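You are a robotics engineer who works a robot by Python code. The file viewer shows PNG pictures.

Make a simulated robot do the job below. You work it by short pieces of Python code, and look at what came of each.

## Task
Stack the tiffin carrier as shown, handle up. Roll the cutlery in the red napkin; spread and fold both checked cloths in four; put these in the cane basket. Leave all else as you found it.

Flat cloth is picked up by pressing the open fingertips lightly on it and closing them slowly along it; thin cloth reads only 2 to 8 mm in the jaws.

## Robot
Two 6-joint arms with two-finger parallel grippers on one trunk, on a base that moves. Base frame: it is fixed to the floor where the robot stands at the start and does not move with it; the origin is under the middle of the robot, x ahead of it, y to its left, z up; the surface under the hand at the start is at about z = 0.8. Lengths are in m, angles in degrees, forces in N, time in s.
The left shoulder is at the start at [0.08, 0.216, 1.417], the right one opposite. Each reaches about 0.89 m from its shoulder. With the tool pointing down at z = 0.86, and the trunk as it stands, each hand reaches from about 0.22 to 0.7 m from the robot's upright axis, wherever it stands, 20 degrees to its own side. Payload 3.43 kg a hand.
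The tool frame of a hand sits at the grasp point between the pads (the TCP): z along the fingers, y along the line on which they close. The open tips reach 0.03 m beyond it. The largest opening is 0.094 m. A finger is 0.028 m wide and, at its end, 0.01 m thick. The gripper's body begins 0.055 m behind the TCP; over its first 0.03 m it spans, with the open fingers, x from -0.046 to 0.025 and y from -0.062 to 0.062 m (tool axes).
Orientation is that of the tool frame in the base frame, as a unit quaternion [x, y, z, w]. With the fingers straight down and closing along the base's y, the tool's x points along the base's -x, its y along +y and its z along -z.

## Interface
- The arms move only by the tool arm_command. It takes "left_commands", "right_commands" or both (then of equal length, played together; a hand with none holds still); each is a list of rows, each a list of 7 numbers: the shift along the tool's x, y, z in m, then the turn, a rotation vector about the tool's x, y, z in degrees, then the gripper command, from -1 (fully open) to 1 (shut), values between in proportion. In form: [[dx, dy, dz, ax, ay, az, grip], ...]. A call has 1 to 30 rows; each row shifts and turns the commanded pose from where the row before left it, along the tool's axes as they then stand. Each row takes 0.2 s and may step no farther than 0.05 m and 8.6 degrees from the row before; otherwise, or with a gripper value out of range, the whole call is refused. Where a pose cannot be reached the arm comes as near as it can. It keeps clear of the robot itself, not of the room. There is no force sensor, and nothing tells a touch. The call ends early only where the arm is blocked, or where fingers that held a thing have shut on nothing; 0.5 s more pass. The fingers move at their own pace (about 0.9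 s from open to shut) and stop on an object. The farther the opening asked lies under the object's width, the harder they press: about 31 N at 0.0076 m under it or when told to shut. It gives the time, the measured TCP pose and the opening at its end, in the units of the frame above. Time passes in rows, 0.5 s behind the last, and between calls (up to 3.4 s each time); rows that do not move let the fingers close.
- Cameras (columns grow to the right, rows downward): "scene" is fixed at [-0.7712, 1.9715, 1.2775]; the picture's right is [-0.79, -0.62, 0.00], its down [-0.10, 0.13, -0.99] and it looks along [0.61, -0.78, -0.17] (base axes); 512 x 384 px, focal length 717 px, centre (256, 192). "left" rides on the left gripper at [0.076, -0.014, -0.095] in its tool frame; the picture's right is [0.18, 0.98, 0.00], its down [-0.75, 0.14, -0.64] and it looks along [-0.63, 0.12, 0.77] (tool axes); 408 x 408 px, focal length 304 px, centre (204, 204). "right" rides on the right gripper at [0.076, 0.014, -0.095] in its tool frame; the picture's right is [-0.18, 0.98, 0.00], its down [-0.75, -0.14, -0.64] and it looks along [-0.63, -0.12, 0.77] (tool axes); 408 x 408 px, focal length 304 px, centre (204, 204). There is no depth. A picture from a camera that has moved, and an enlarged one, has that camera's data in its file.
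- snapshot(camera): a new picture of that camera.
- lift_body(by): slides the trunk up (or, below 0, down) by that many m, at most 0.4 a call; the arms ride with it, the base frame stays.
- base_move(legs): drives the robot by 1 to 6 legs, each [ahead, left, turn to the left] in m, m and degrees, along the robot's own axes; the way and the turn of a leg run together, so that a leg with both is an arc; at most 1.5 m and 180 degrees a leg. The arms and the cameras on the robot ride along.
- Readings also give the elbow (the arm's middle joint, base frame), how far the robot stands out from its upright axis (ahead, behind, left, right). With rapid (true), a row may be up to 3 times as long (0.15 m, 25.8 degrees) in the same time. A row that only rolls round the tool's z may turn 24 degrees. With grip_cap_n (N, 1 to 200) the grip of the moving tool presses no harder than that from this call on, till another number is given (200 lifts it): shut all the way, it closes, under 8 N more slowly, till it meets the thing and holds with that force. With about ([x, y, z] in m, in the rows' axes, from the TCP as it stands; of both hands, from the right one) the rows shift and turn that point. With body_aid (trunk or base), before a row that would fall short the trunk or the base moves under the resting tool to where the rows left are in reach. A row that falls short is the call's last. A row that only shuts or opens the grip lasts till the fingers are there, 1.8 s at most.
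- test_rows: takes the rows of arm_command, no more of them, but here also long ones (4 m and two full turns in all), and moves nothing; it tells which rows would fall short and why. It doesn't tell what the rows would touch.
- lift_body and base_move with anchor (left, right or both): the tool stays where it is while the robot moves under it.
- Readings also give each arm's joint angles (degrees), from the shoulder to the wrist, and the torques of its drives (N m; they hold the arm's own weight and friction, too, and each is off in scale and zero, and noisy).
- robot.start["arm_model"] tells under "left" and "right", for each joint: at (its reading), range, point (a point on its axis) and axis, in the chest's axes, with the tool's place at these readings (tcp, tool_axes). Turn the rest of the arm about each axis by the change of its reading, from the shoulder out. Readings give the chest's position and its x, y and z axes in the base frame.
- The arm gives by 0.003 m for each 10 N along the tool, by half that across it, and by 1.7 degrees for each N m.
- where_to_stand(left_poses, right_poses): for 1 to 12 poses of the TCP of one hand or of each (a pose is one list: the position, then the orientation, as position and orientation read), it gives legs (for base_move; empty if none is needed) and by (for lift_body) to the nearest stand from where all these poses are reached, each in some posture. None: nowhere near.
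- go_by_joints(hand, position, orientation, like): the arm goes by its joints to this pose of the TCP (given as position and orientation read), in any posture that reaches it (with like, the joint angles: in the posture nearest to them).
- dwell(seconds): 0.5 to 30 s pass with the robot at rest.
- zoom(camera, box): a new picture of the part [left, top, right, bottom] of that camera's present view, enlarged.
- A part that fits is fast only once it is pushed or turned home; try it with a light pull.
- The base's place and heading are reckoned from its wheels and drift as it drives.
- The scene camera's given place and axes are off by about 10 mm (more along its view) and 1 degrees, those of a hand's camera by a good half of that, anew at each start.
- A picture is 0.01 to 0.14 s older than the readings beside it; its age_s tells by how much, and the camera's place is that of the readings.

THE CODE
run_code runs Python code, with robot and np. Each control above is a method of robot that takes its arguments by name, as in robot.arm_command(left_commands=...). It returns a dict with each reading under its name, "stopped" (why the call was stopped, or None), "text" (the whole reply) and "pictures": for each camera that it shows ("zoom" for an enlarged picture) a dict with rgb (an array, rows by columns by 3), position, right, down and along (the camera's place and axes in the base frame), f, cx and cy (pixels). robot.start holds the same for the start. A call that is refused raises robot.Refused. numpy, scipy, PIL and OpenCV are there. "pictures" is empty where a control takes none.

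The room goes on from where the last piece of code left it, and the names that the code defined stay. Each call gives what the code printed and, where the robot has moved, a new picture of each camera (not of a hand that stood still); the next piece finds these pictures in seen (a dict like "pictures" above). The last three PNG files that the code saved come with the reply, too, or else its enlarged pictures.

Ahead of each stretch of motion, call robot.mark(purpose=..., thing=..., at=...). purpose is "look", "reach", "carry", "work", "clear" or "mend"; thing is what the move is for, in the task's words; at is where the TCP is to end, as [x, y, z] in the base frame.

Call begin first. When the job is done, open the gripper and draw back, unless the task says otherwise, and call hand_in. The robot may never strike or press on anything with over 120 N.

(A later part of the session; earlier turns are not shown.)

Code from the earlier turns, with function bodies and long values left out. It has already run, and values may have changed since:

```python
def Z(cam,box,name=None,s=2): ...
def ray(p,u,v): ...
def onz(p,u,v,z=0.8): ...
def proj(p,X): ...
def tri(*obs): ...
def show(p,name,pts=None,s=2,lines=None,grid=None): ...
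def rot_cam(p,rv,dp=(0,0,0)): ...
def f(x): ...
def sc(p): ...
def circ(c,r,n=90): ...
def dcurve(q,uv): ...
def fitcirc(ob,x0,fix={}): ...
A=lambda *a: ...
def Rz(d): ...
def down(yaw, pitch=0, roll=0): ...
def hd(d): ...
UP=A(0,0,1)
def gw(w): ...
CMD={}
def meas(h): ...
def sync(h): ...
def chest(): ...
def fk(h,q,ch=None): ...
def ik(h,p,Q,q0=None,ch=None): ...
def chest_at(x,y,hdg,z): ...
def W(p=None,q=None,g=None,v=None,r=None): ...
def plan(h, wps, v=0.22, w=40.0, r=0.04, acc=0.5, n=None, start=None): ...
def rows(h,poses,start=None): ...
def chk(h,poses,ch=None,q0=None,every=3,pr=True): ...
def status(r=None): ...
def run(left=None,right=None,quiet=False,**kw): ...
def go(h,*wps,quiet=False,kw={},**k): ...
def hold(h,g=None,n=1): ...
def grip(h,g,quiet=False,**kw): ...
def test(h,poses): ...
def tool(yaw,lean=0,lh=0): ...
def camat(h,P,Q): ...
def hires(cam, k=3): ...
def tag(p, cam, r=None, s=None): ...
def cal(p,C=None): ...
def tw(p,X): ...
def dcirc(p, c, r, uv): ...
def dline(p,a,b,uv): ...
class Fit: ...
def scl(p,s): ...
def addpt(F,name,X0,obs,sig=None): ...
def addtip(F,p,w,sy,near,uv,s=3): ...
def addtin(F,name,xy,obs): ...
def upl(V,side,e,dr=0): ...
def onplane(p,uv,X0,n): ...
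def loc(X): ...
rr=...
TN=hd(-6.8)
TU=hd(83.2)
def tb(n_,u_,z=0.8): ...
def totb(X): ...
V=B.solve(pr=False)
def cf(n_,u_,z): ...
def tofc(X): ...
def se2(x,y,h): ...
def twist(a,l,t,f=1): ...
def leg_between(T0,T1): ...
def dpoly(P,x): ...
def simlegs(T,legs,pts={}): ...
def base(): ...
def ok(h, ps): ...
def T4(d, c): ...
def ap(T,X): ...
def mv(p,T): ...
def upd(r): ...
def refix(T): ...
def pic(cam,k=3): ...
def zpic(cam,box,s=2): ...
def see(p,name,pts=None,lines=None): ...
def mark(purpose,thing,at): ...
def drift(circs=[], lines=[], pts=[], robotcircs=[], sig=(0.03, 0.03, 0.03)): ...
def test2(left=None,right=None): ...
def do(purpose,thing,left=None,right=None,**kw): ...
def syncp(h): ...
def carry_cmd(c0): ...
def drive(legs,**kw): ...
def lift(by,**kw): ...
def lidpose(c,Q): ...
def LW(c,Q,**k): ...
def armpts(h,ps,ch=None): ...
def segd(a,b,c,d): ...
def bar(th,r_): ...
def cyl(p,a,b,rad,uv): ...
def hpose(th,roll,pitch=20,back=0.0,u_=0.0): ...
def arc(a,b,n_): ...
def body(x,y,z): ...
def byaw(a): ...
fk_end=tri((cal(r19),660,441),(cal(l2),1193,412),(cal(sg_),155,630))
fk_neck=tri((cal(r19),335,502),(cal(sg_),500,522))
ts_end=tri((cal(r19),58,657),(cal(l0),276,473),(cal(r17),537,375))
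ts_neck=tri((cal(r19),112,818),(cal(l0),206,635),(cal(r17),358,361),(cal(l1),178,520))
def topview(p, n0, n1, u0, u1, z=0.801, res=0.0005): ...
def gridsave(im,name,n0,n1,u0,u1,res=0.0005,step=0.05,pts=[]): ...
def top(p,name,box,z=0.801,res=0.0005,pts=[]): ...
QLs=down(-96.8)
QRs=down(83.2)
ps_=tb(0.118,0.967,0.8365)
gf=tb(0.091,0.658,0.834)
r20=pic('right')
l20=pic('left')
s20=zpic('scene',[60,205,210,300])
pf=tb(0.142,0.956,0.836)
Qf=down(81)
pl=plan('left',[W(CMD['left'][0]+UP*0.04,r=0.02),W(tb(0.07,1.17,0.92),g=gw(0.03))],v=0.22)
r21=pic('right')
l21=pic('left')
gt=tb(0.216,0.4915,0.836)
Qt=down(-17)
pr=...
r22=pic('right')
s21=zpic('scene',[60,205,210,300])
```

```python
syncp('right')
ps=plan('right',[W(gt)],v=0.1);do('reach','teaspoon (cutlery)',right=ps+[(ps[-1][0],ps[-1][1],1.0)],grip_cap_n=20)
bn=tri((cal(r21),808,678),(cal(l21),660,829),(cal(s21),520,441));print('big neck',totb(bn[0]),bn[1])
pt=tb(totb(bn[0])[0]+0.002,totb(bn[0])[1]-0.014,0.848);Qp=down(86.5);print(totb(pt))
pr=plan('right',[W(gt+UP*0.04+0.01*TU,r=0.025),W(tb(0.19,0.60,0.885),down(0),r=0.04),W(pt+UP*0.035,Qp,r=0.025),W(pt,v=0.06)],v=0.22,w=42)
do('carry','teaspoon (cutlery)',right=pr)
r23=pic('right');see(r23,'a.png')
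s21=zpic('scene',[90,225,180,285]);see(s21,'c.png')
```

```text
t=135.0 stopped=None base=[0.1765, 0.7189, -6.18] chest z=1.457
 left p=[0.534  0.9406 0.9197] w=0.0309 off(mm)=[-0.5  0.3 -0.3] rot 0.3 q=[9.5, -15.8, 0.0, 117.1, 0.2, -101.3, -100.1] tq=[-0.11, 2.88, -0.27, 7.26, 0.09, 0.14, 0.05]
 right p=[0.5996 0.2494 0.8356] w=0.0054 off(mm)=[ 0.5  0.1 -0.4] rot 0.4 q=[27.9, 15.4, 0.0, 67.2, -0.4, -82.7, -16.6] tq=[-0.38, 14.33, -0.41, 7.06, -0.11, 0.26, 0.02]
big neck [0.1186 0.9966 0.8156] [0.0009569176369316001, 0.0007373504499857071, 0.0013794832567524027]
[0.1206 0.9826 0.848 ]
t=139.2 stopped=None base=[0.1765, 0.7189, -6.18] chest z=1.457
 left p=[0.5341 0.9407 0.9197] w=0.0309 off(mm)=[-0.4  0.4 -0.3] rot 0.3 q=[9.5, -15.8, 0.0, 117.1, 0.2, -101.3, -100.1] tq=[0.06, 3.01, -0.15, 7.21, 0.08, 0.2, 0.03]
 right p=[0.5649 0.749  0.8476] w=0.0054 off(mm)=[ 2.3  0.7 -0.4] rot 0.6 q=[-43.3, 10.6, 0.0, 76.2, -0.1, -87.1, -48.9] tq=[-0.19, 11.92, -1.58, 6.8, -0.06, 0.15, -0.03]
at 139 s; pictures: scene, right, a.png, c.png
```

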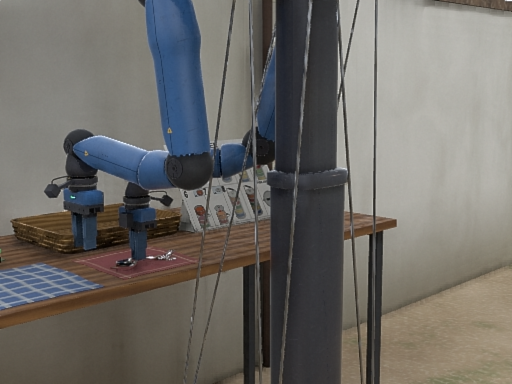

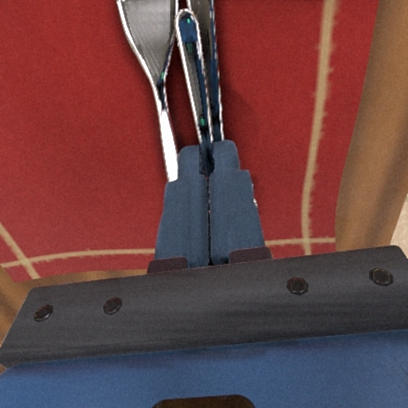

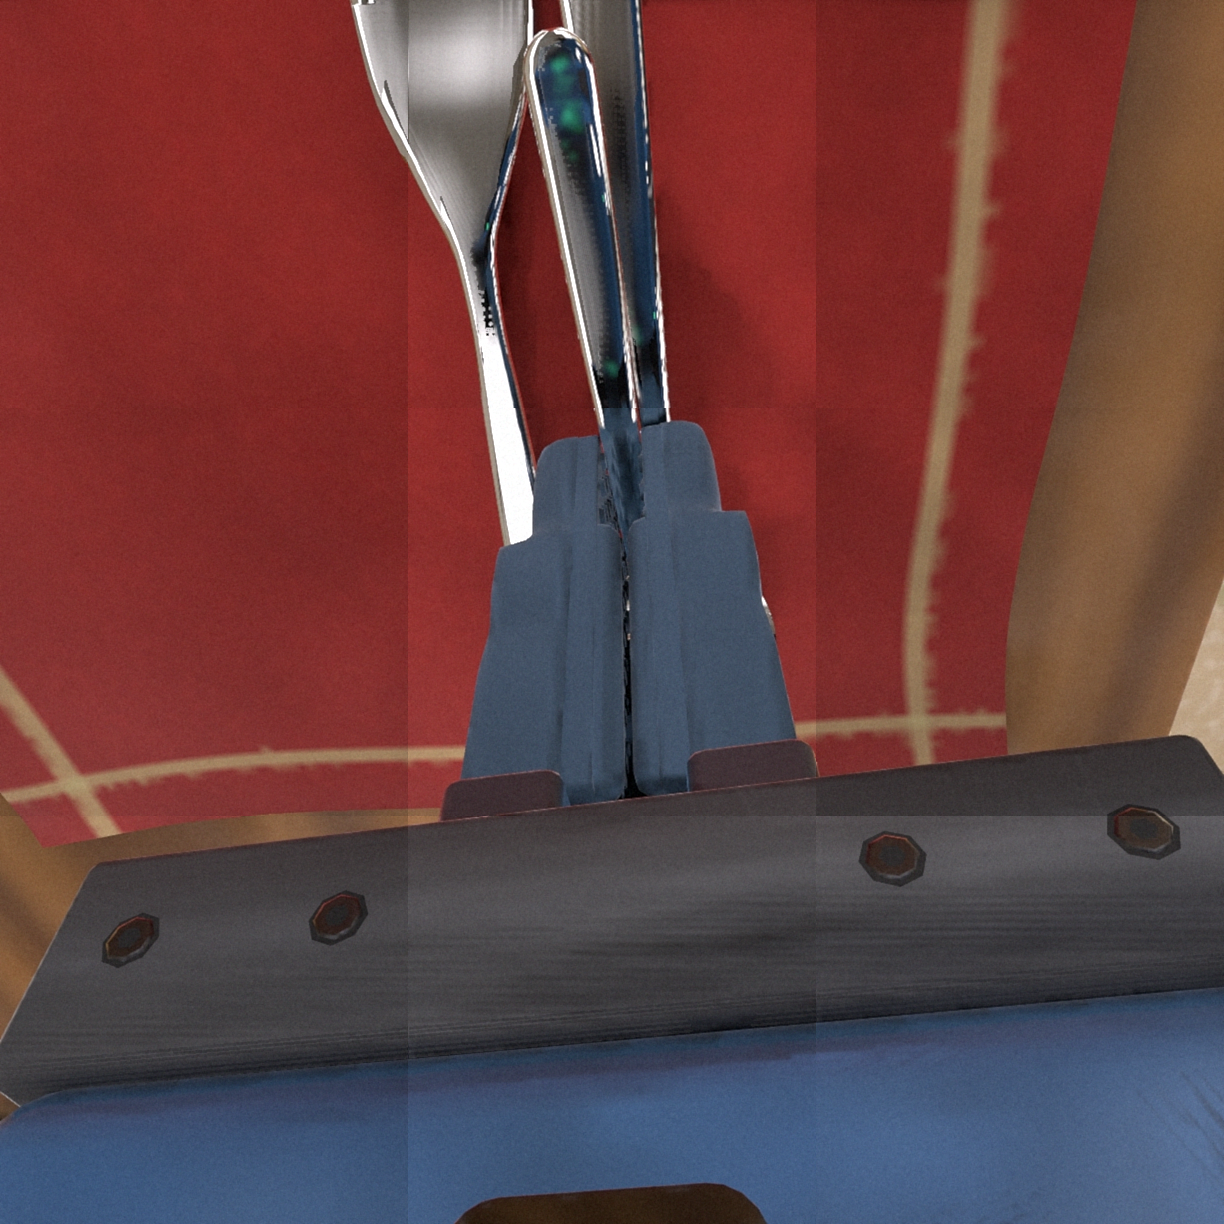

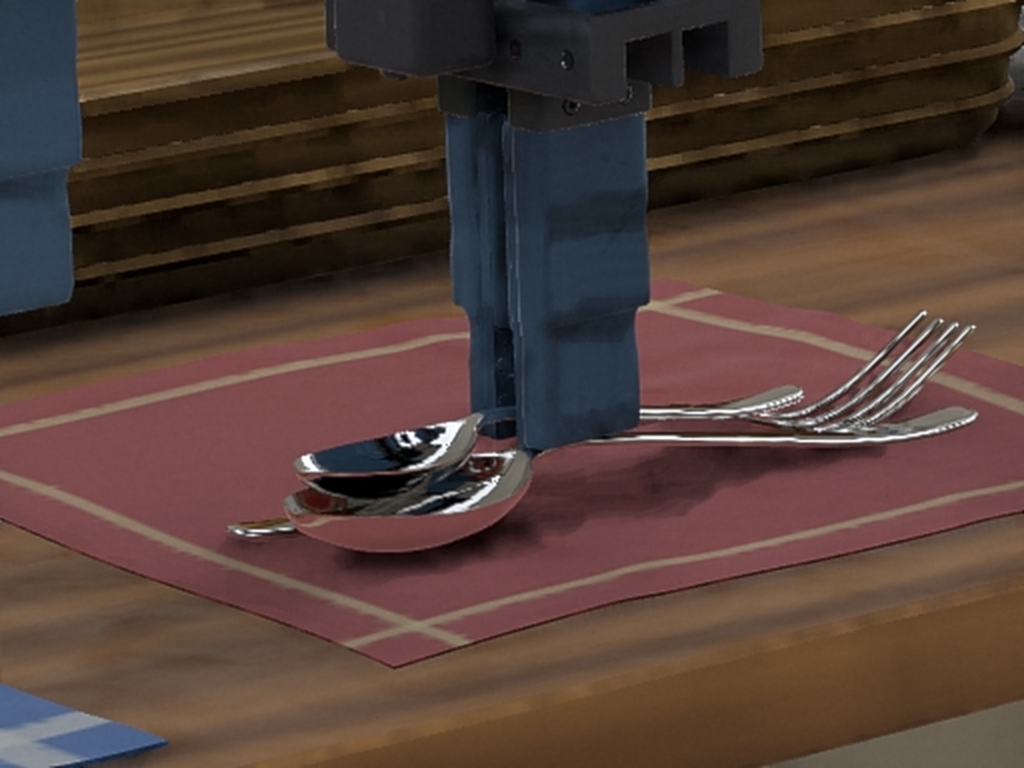

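```python
mark('clear','teaspoon (cutlery)',pt+UP*0.02);grip('right',gw(0.015),quiet=True)
syncp('right');syncp('left')
aR=tb(0.060,0.875,0.845);aL=tb(0.061,1.04,0.845)
pr=plan('right',[W(CMD['right'][0]+UP*0.022,r=0.012),W(aR+UP*0.02,QRs,g=gw(0.03),r=0.012),W(aR)],v=0.18)
pl=plan('left',[W(aL+UP*0.025,QLs,g=gw(0.03),r=0.015),W(aL)],v=0.18);pl=hold('left',n=3)+pl
do('reach','red napkin',left=pl,right=pr)
r24=pic('right');l24=pic('left');see(r24,'a.png');see(l24,'b.png')
s21=zpic('scene',[80,215,200,295]);see(s21,'c.png')
```

```text
t=142.5 stopped=None base=[0.1765, 0.7189, -6.18] chest z=1.457
 left p=[0.5105 0.8127 0.8451] w=0.0309 off(mm)=[0.3 0.4 0.1] rot 0.3 q=[-19.9, -15.1, 0.0, 103.1, 0.1, -88.0, -70.8] tq=[0.47, 2.73, -0.11, 7.26, 0.13, 0.12, -0.01]
 right p=[0.4895 0.6486 0.8448] w=0.0286 off(mm)=[-0.1  0.  -0.2] rot 0.4 q=[-36.6, -8.7, 0.0, 97.5, 0.1, -89.2, -52.5] tq=[-0.1, 6.6, -0.67, 7.19, -0.12, 0.16, -0.03]
at 142 s; pictures: scene, right, left, a.png, b.png, c.png
```

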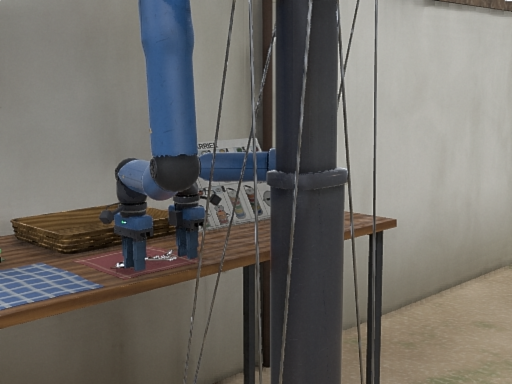

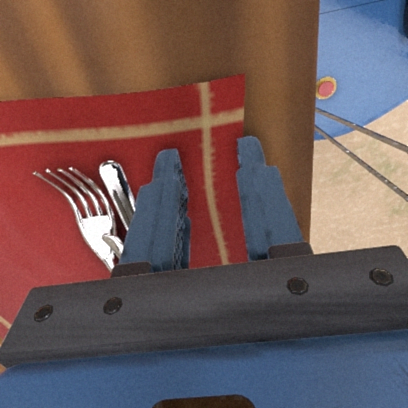

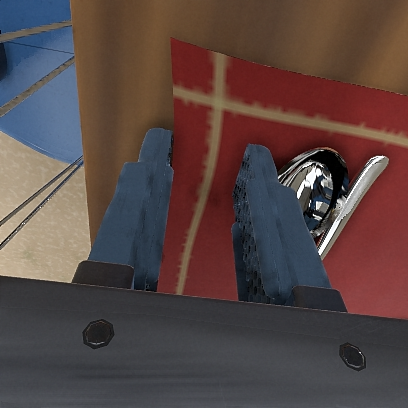

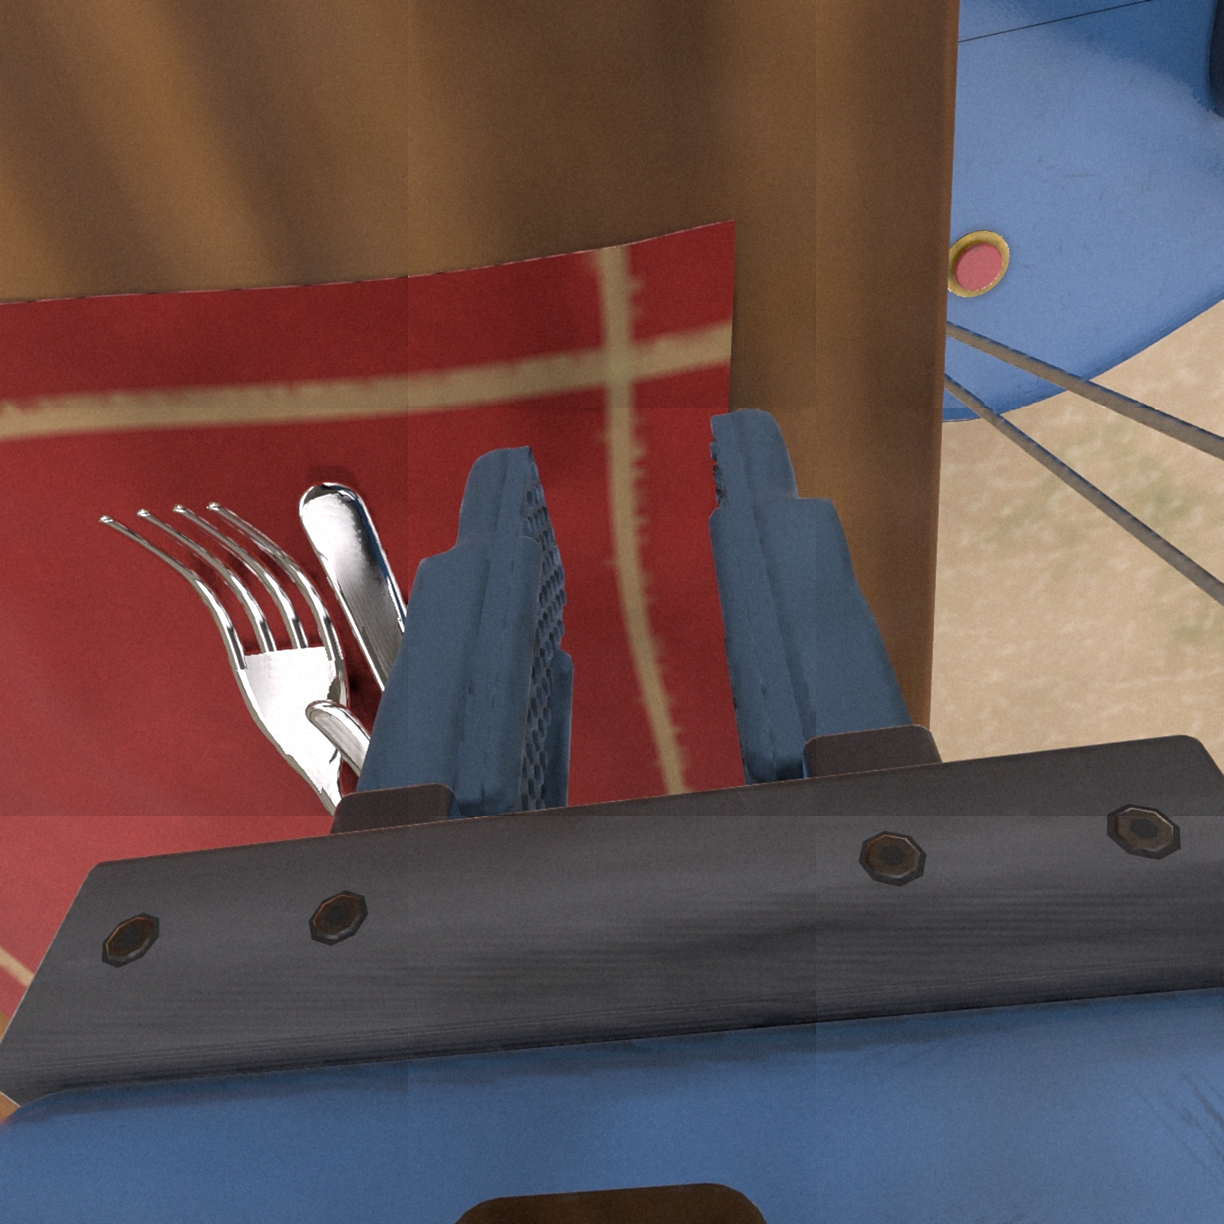

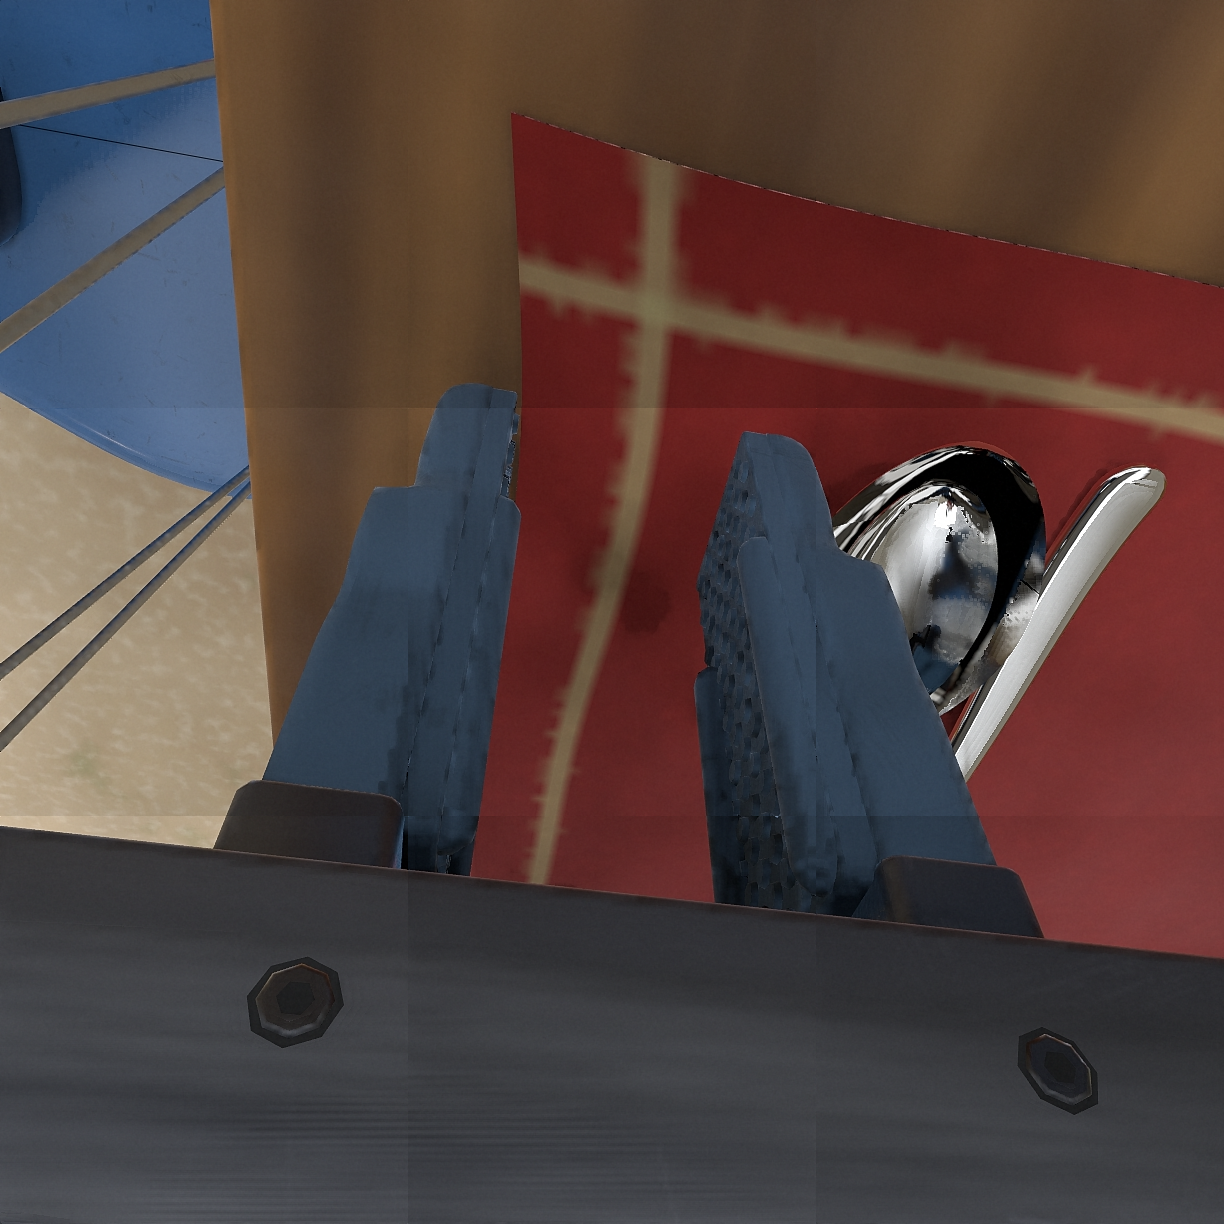

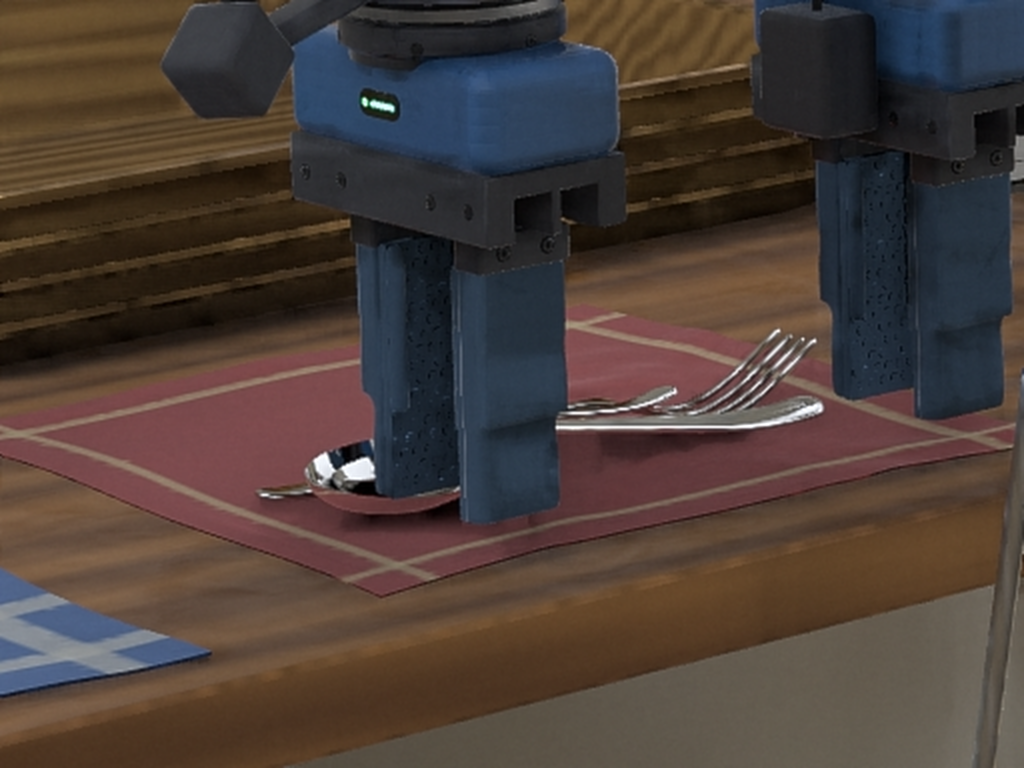

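```python
print('edge R',[totb(onz(cal(r24),*uv,0.801)).round(4) for uv in [(736,221),(728,405)]],'edge L',[totb(onz(cal(l24),*uv,0.801)).round(4) for uv in [(512,113),(522,380)]])
def closing(h,n=5,w0=None):
    p,q,g=CMD[h];return [(p,q,g+(1-g)*k/n) for k in range(1,n+1)]
syncp('left');syncp('right')
pl=plan('left',[W(tb(0.0615,1.04,0.830))],v=0.04);pr=plan('right',[W(tb(0.0585,0.875,0.830))],v=0.04)
do('reach','red napkin',left=pl,right=pr)
run(left=closing('left')+hold('left',1.0),right=closing('right')+hold('right',1.0),grip_cap_n=20)
r25=pic('right');l25=pic('left');see(r25,'a.png');see(l25,'b.png')
s21=zpic('scene',[80,215,200,295]);see(s21,'c.png')
```

```text
edge R [array([0.0375, 0.8366, 0.801 ]), array([0.0418, 0.8675, 0.801 ])] edge L [array([0.0394, 1.0858, 0.801 ]), array([0.0451, 1.0492, 0.801 ])]
t=143.4 stopped=None base=[0.1765, 0.7189, -6.18] chest z=1.458
 left p=[0.5113 0.8117 0.8312] w=0.0309 off(mm)=[ 0.6 -0.5  1.2] rot 0.3 q=[-20.0, -14.5, 0.0, 100.1, 0.1, -85.5, -70.7] tq=[0.02, 2.64, -0.23, 6.42, 0.21, 0.03, 0.07]
 right p=[0.4878 0.6488 0.8311] w=0.0286 off(mm)=[-0.4  0.   1.1] rot 0.3 q=[-36.8, -8.5, 0.0, 94.7, 0.0, -86.6, -52.3] tq=[-0.1, 6.04, -0.69, 5.8, -0.04, 0.19, -0.1]
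t=147.1 stopped=None base=[0.1765, 0.7189, -6.18] chest z=1.457
 left p=[0.5107 0.8112 0.8312] w=0.0020 off(mm)=[ 0.  -1.   1.2] rot 0.3 q=[-20.4, -14.7, 0.0, 100.3, -0.1, -85.3, -70.4] tq=[0.07, 2.03, -0.31, 6.13, 0.22, -0.04, 0.0]
 right p=[0.4882 0.6489 0.8311] w=0.0020 off(mm)=[0.  0.1 1.1] rot 0.1 q=[-36.8, -8.6, 0.0, 94.9, 0.0, -86.4, -52.2] tq=[-0.65, 5.38, -0.9, 6.18, 0.0, 0.21, -0.04]
at 147 s; pictures: scene, right, left, a.png, b.png, c.png
```

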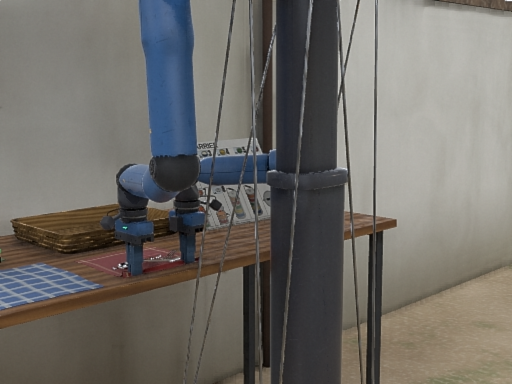

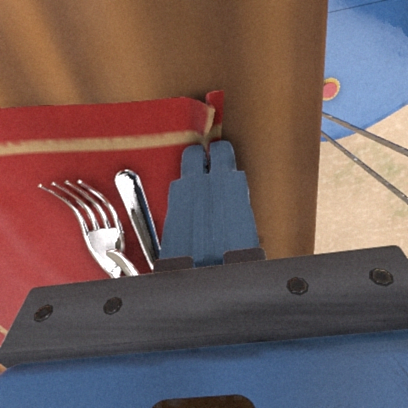

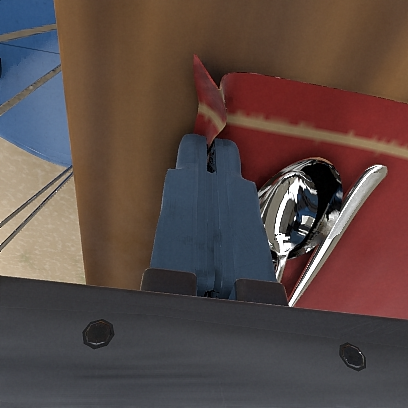

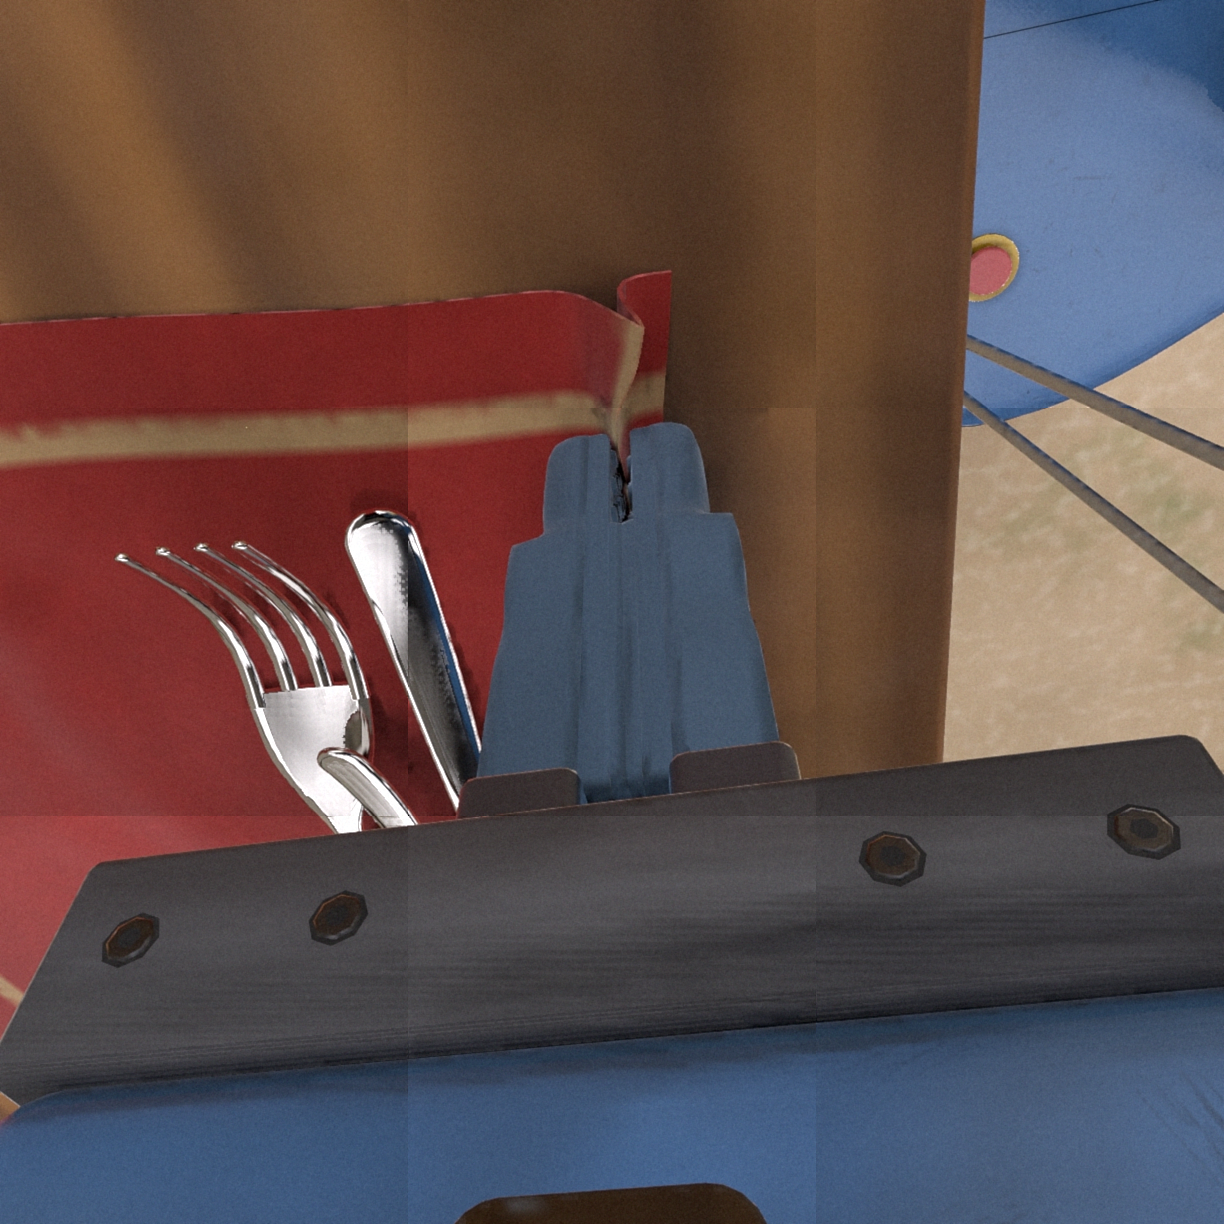

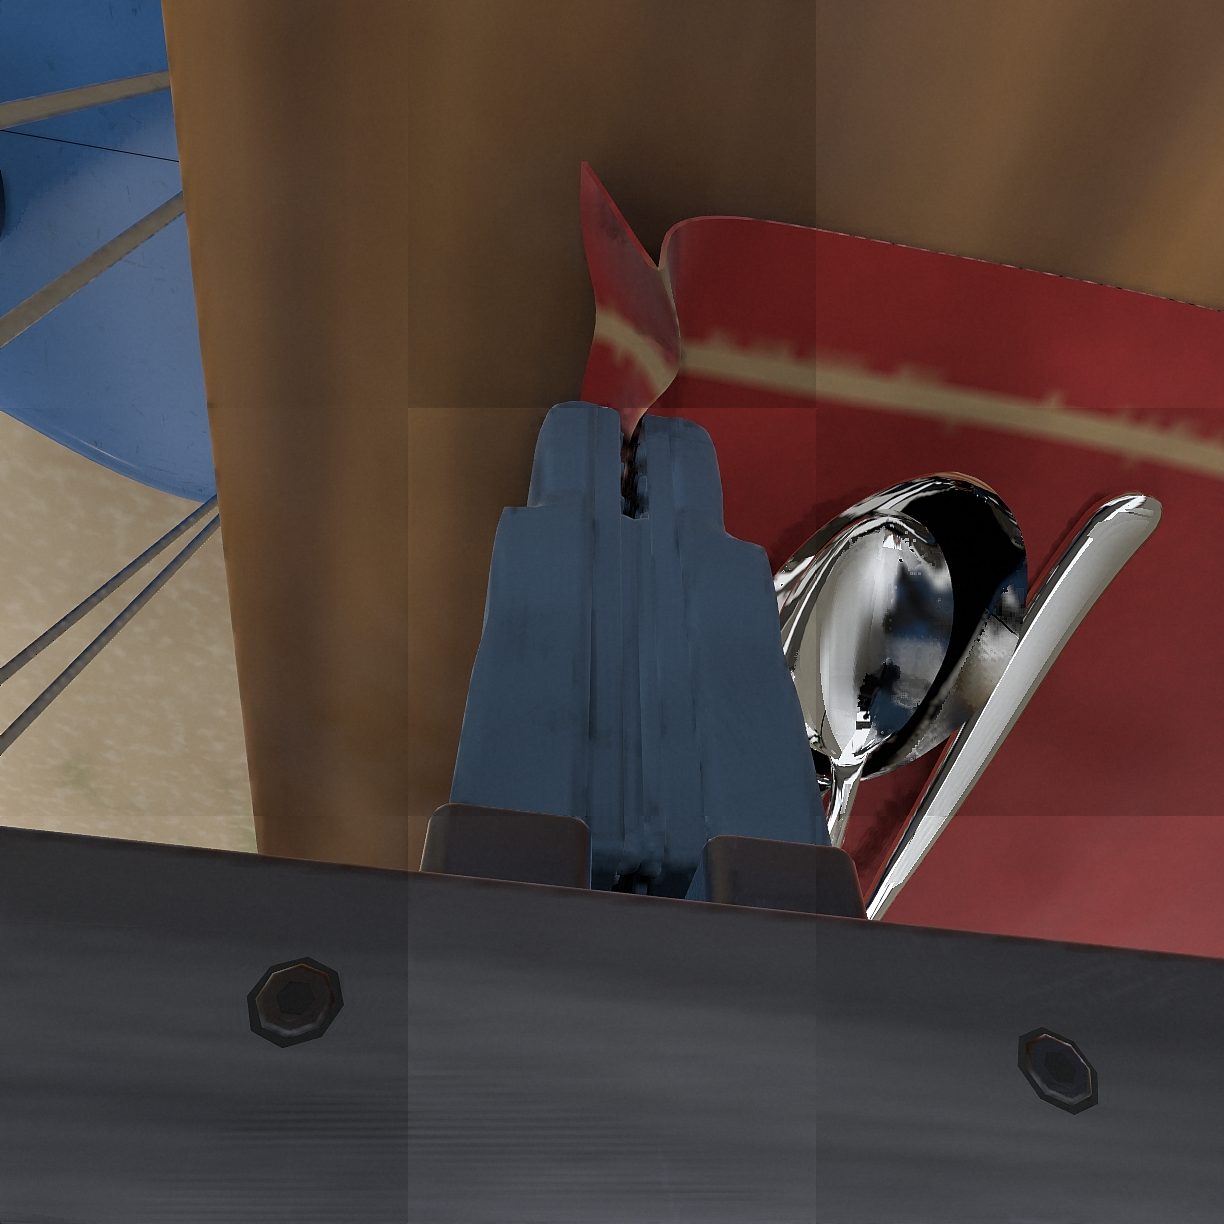

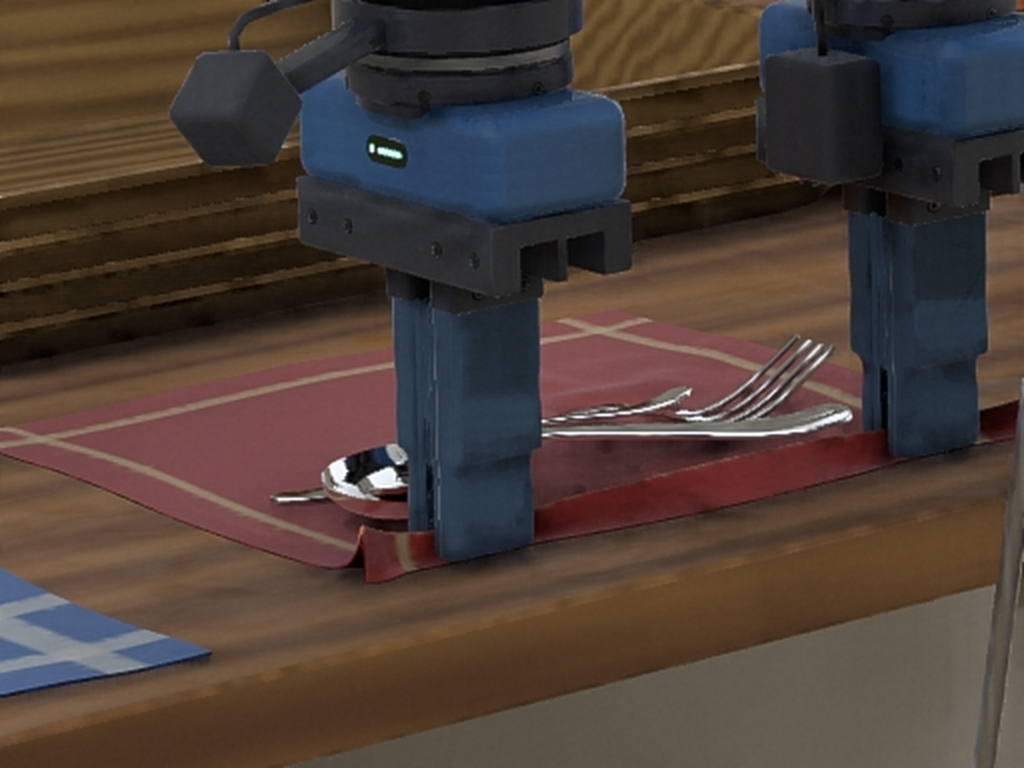

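```python
UL,UR=1.04,0.875
def both(wl,v=0.06,r=0.012,**k):
    # the same way for both hands; wl: (n, height of the fingertips over the table)
    pl=plan('left',[W(tb(n_,UL,0.83+h_)) for n_,h_ in wl],v=v,r=r,**k);pr=plan('right',[W(tb(n_,UR,0.83+h_)) for n_,h_ in wl],v=v,r=r,**k)
    n_=max(len(pl),len(pr))
    return plan('left',[W(tb(a,UL,0.83+b)) for a,b in wl],v=v,r=r,n=n_,**k),plan('right',[W(tb(a,UR,0.83+b)) for a,b in wl],v=v,r=r,n=n_,**k)
def look3(box=[80,215,200,295]):
    global rr,ll,ss
    rr=pic('right');ll=pic('left');ss=zpic('scene',box);see(rr,'a.png');see(ll,'b.png');see(ss,'c.png')
pl,pr=both([(0.068,0.022),(0.092,0.037),(0.118,0.037)])
do('work','red napkin',left=pl,right=pr);look3()
```

```text
t=149.0 stopped=None base=[0.1765, 0.7189, -6.18] chest z=1.457
 left p=[0.5671 0.8049 0.8669] w=0.0020 off(mm)=[ 0.3 -0.7 -0.1] rot 0.2 q=[-16.8, -6.9, 0.0, 99.8, -0.1, -92.7, -74.0] tq=[-0.01, 5.91, -0.11, 7.12, 0.01, 0.26, 0.07]
 right p=[0.5477 0.6409 0.8669] w=0.0020 off(mm)=[ 0.5 -0.8 -0.1] rot 0.2 q=[-30.6, -1.6, 0.0, 94.3, 0.0, -92.8, -58.4] tq=[0.39, 9.23, -0.27, 7.59, -0.29, 0.18, 0.01]
at 149 s; pictures: scene, right, left, a.png, b.png, c.png
```

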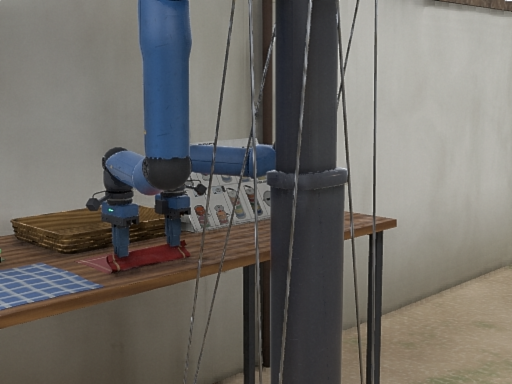

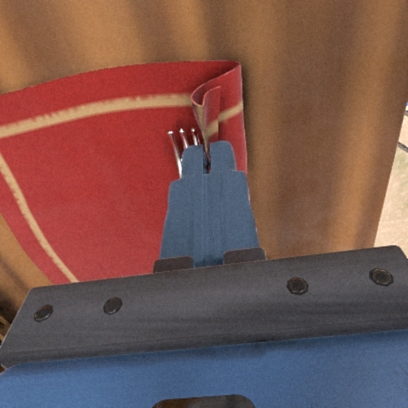

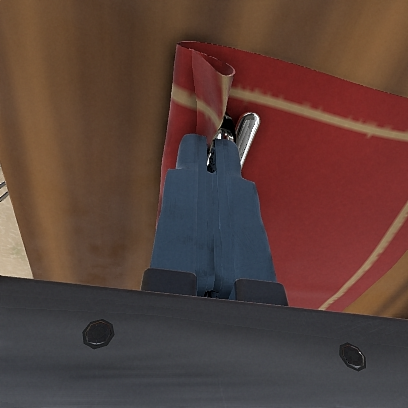

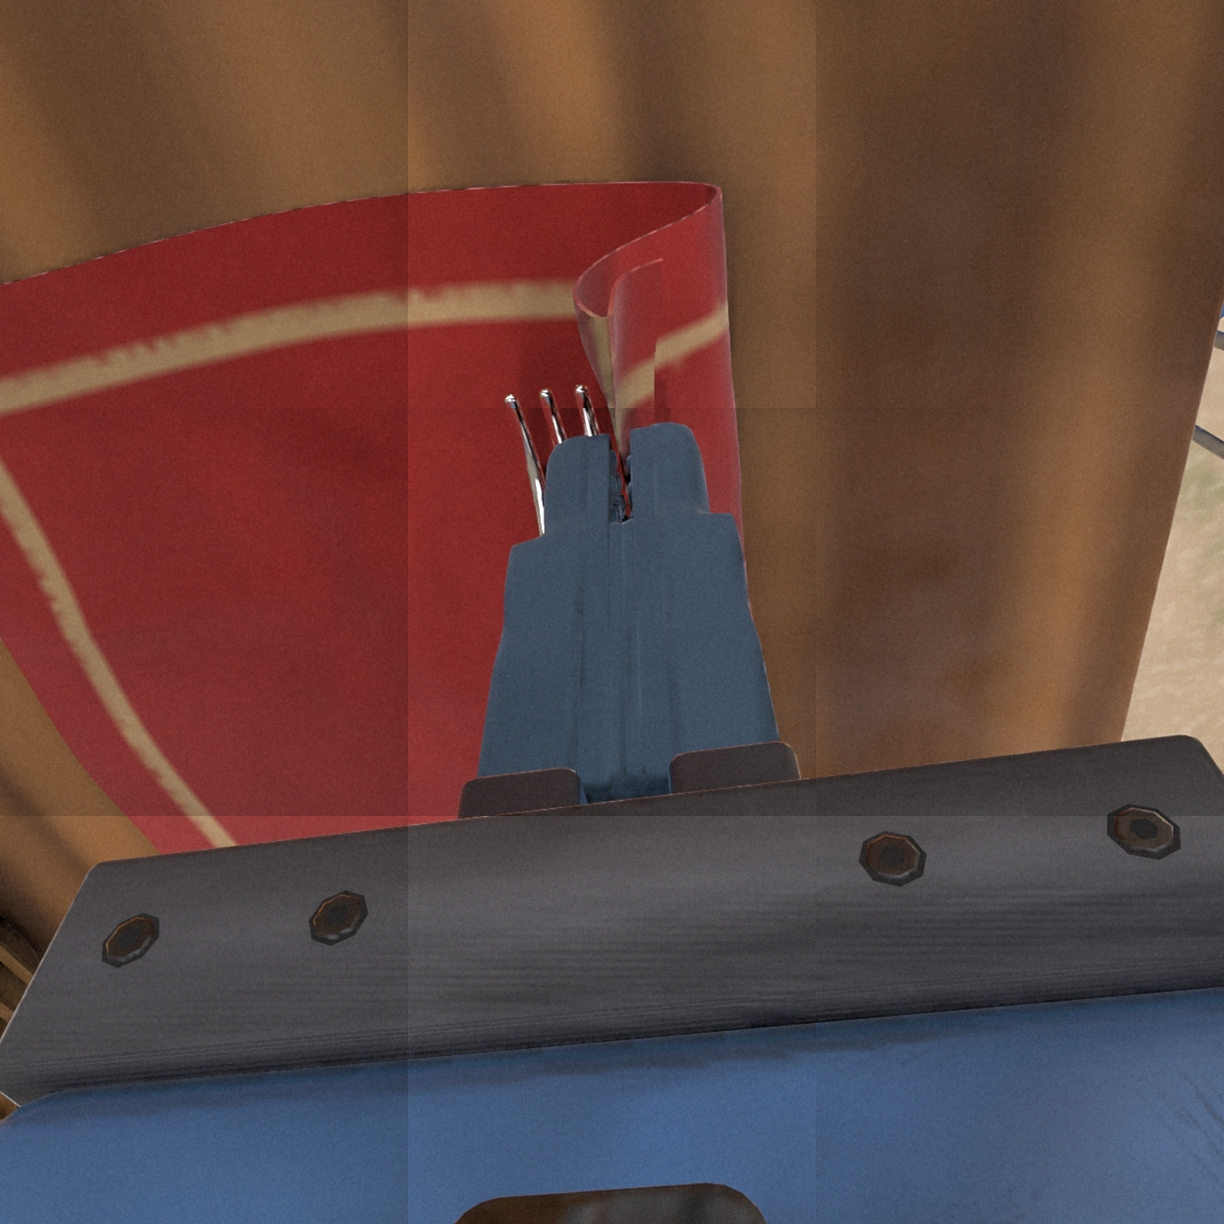

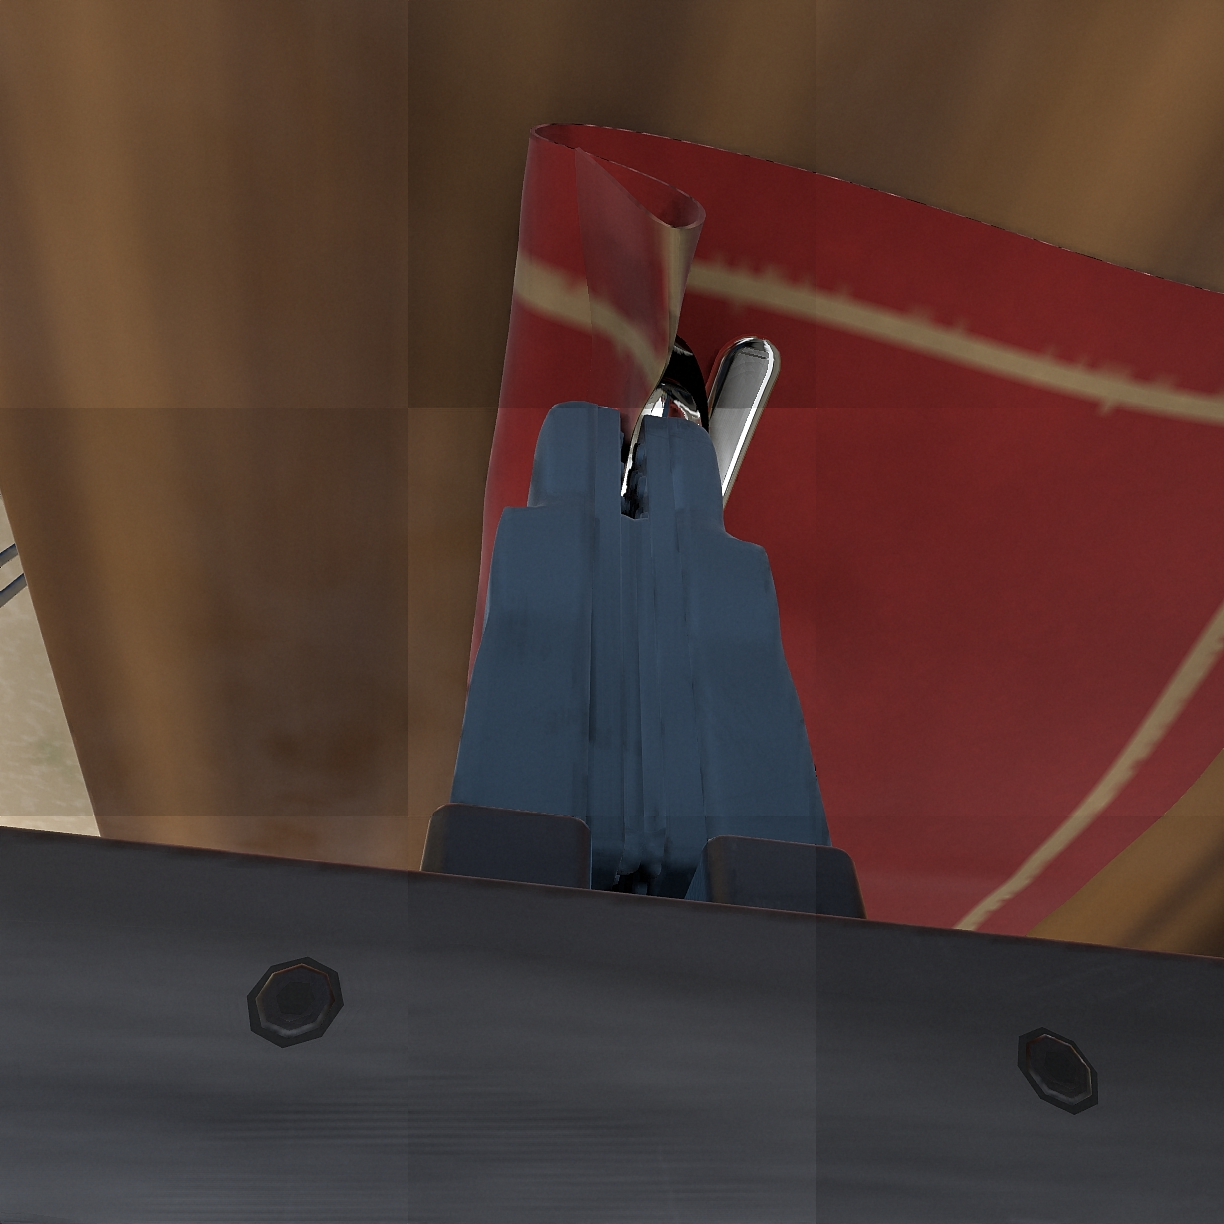

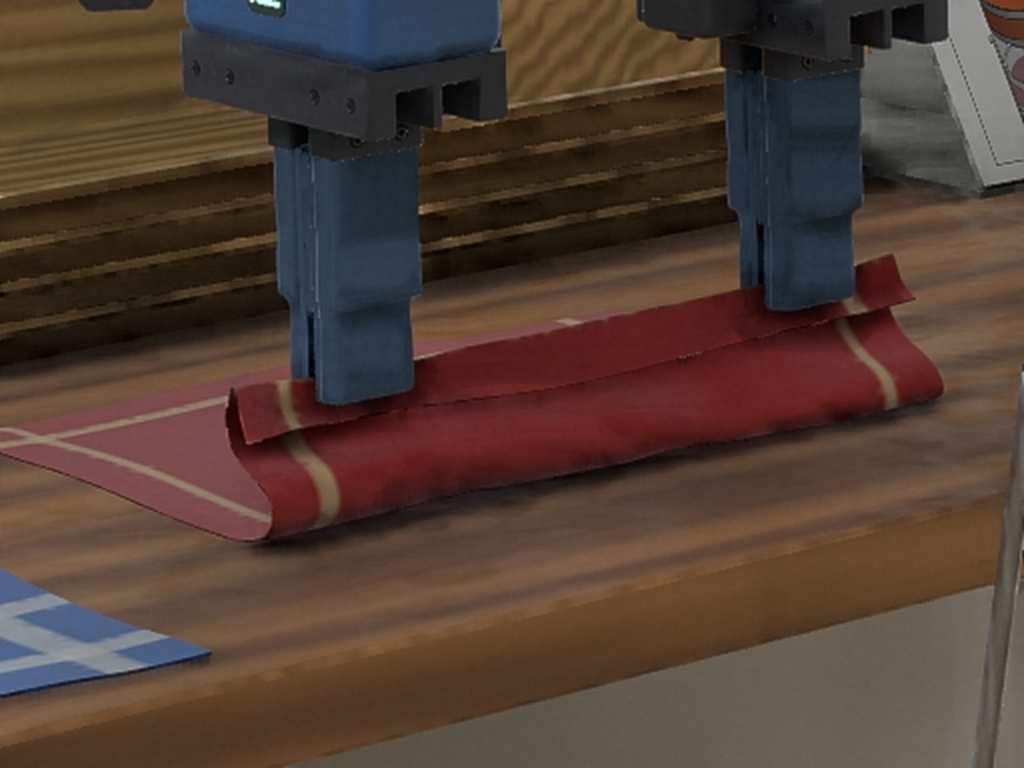

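```python
pl,pr=both([(0.130,0.033),(0.140,0.028)],v=0.04)
do('work','red napkin',left=pl,right=pr)
see(zpic('scene',[80,215,200,295]),'d.png')
def both2(wl,v=0.06,r=0.012):
    f_=lambda h,U,n=None:plan(h,[W(tb(x[0],U,0.83+x[1]),g=gw(x[2]) if len(x)>2 else None) for x in wl],v=v,r=r,n=n)
    n_=max(len(f_('left',UL)),len(f_('right',UR)));return f_('left',UL,n_),f_('right',UR,n_)
run(left=hold('left',gw(0.016)),right=hold('right',gw(0.016)),quiet=True)
pl,pr=both2([(0.175,0.027,0.016),(0.215,0.035,0.03),(0.255,0.03,0.03)],v=0.1)
do('reach','red napkin',left=pl,right=pr);look3([60,205,200,295])
```

```text
t=150.3 stopped=None base=[0.1765, 0.7189, -6.18] chest z=1.457
 left p=[0.5888 0.8027 0.858 ] w=0.0020 off(mm)=[ 0.2 -0.3  0. ] rot 0.2 q=[-15.7, -3.6, 0.0, 94.8, -0.1, -91.1, -75.0] tq=[0.23, 7.2, -0.35, 6.99, -0.01, 0.24, 0.01]
 right p=[0.5697 0.6387 0.8582] w=0.0020 off(mm)=[ 0.6 -0.4  0.2] rot 0.2 q=[-28.9, 1.6, 0.0, 89.2, 0.0, -90.8, -60.2] tq=[-0.36, 9.68, -0.76, 8.17, -0.23, 0.22, -0.07]
t=153.1 stopped=None base=[0.1765, 0.7189, -6.18] chest z=1.457
 left p=[0.7031 0.7894 0.8609] w=0.0296 off(mm)=[0.3 0.1 0.9] rot 0.0 q=[-11.8, 15.1, 0.0, 72.3, 0.0, -87.4, -79.0] tq=[-0.02, 11.69, -0.12, 7.38, 0.07, 0.16, 0.08]
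 right p=[0.6836 0.6248 0.8604] w=0.0299 off(mm)=[ 0.3 -0.7  0.4] rot 0.4 q=[-21.8, 19.4, 0.0, 66.0, 0.1, -85.6, -67.3] tq=[-0.19, 15.04, -0.69, 7.09, -0.11, 0.1, -0.05]
at 153 s; pictures: scene, right, left, a.png, b.png, c.png
```

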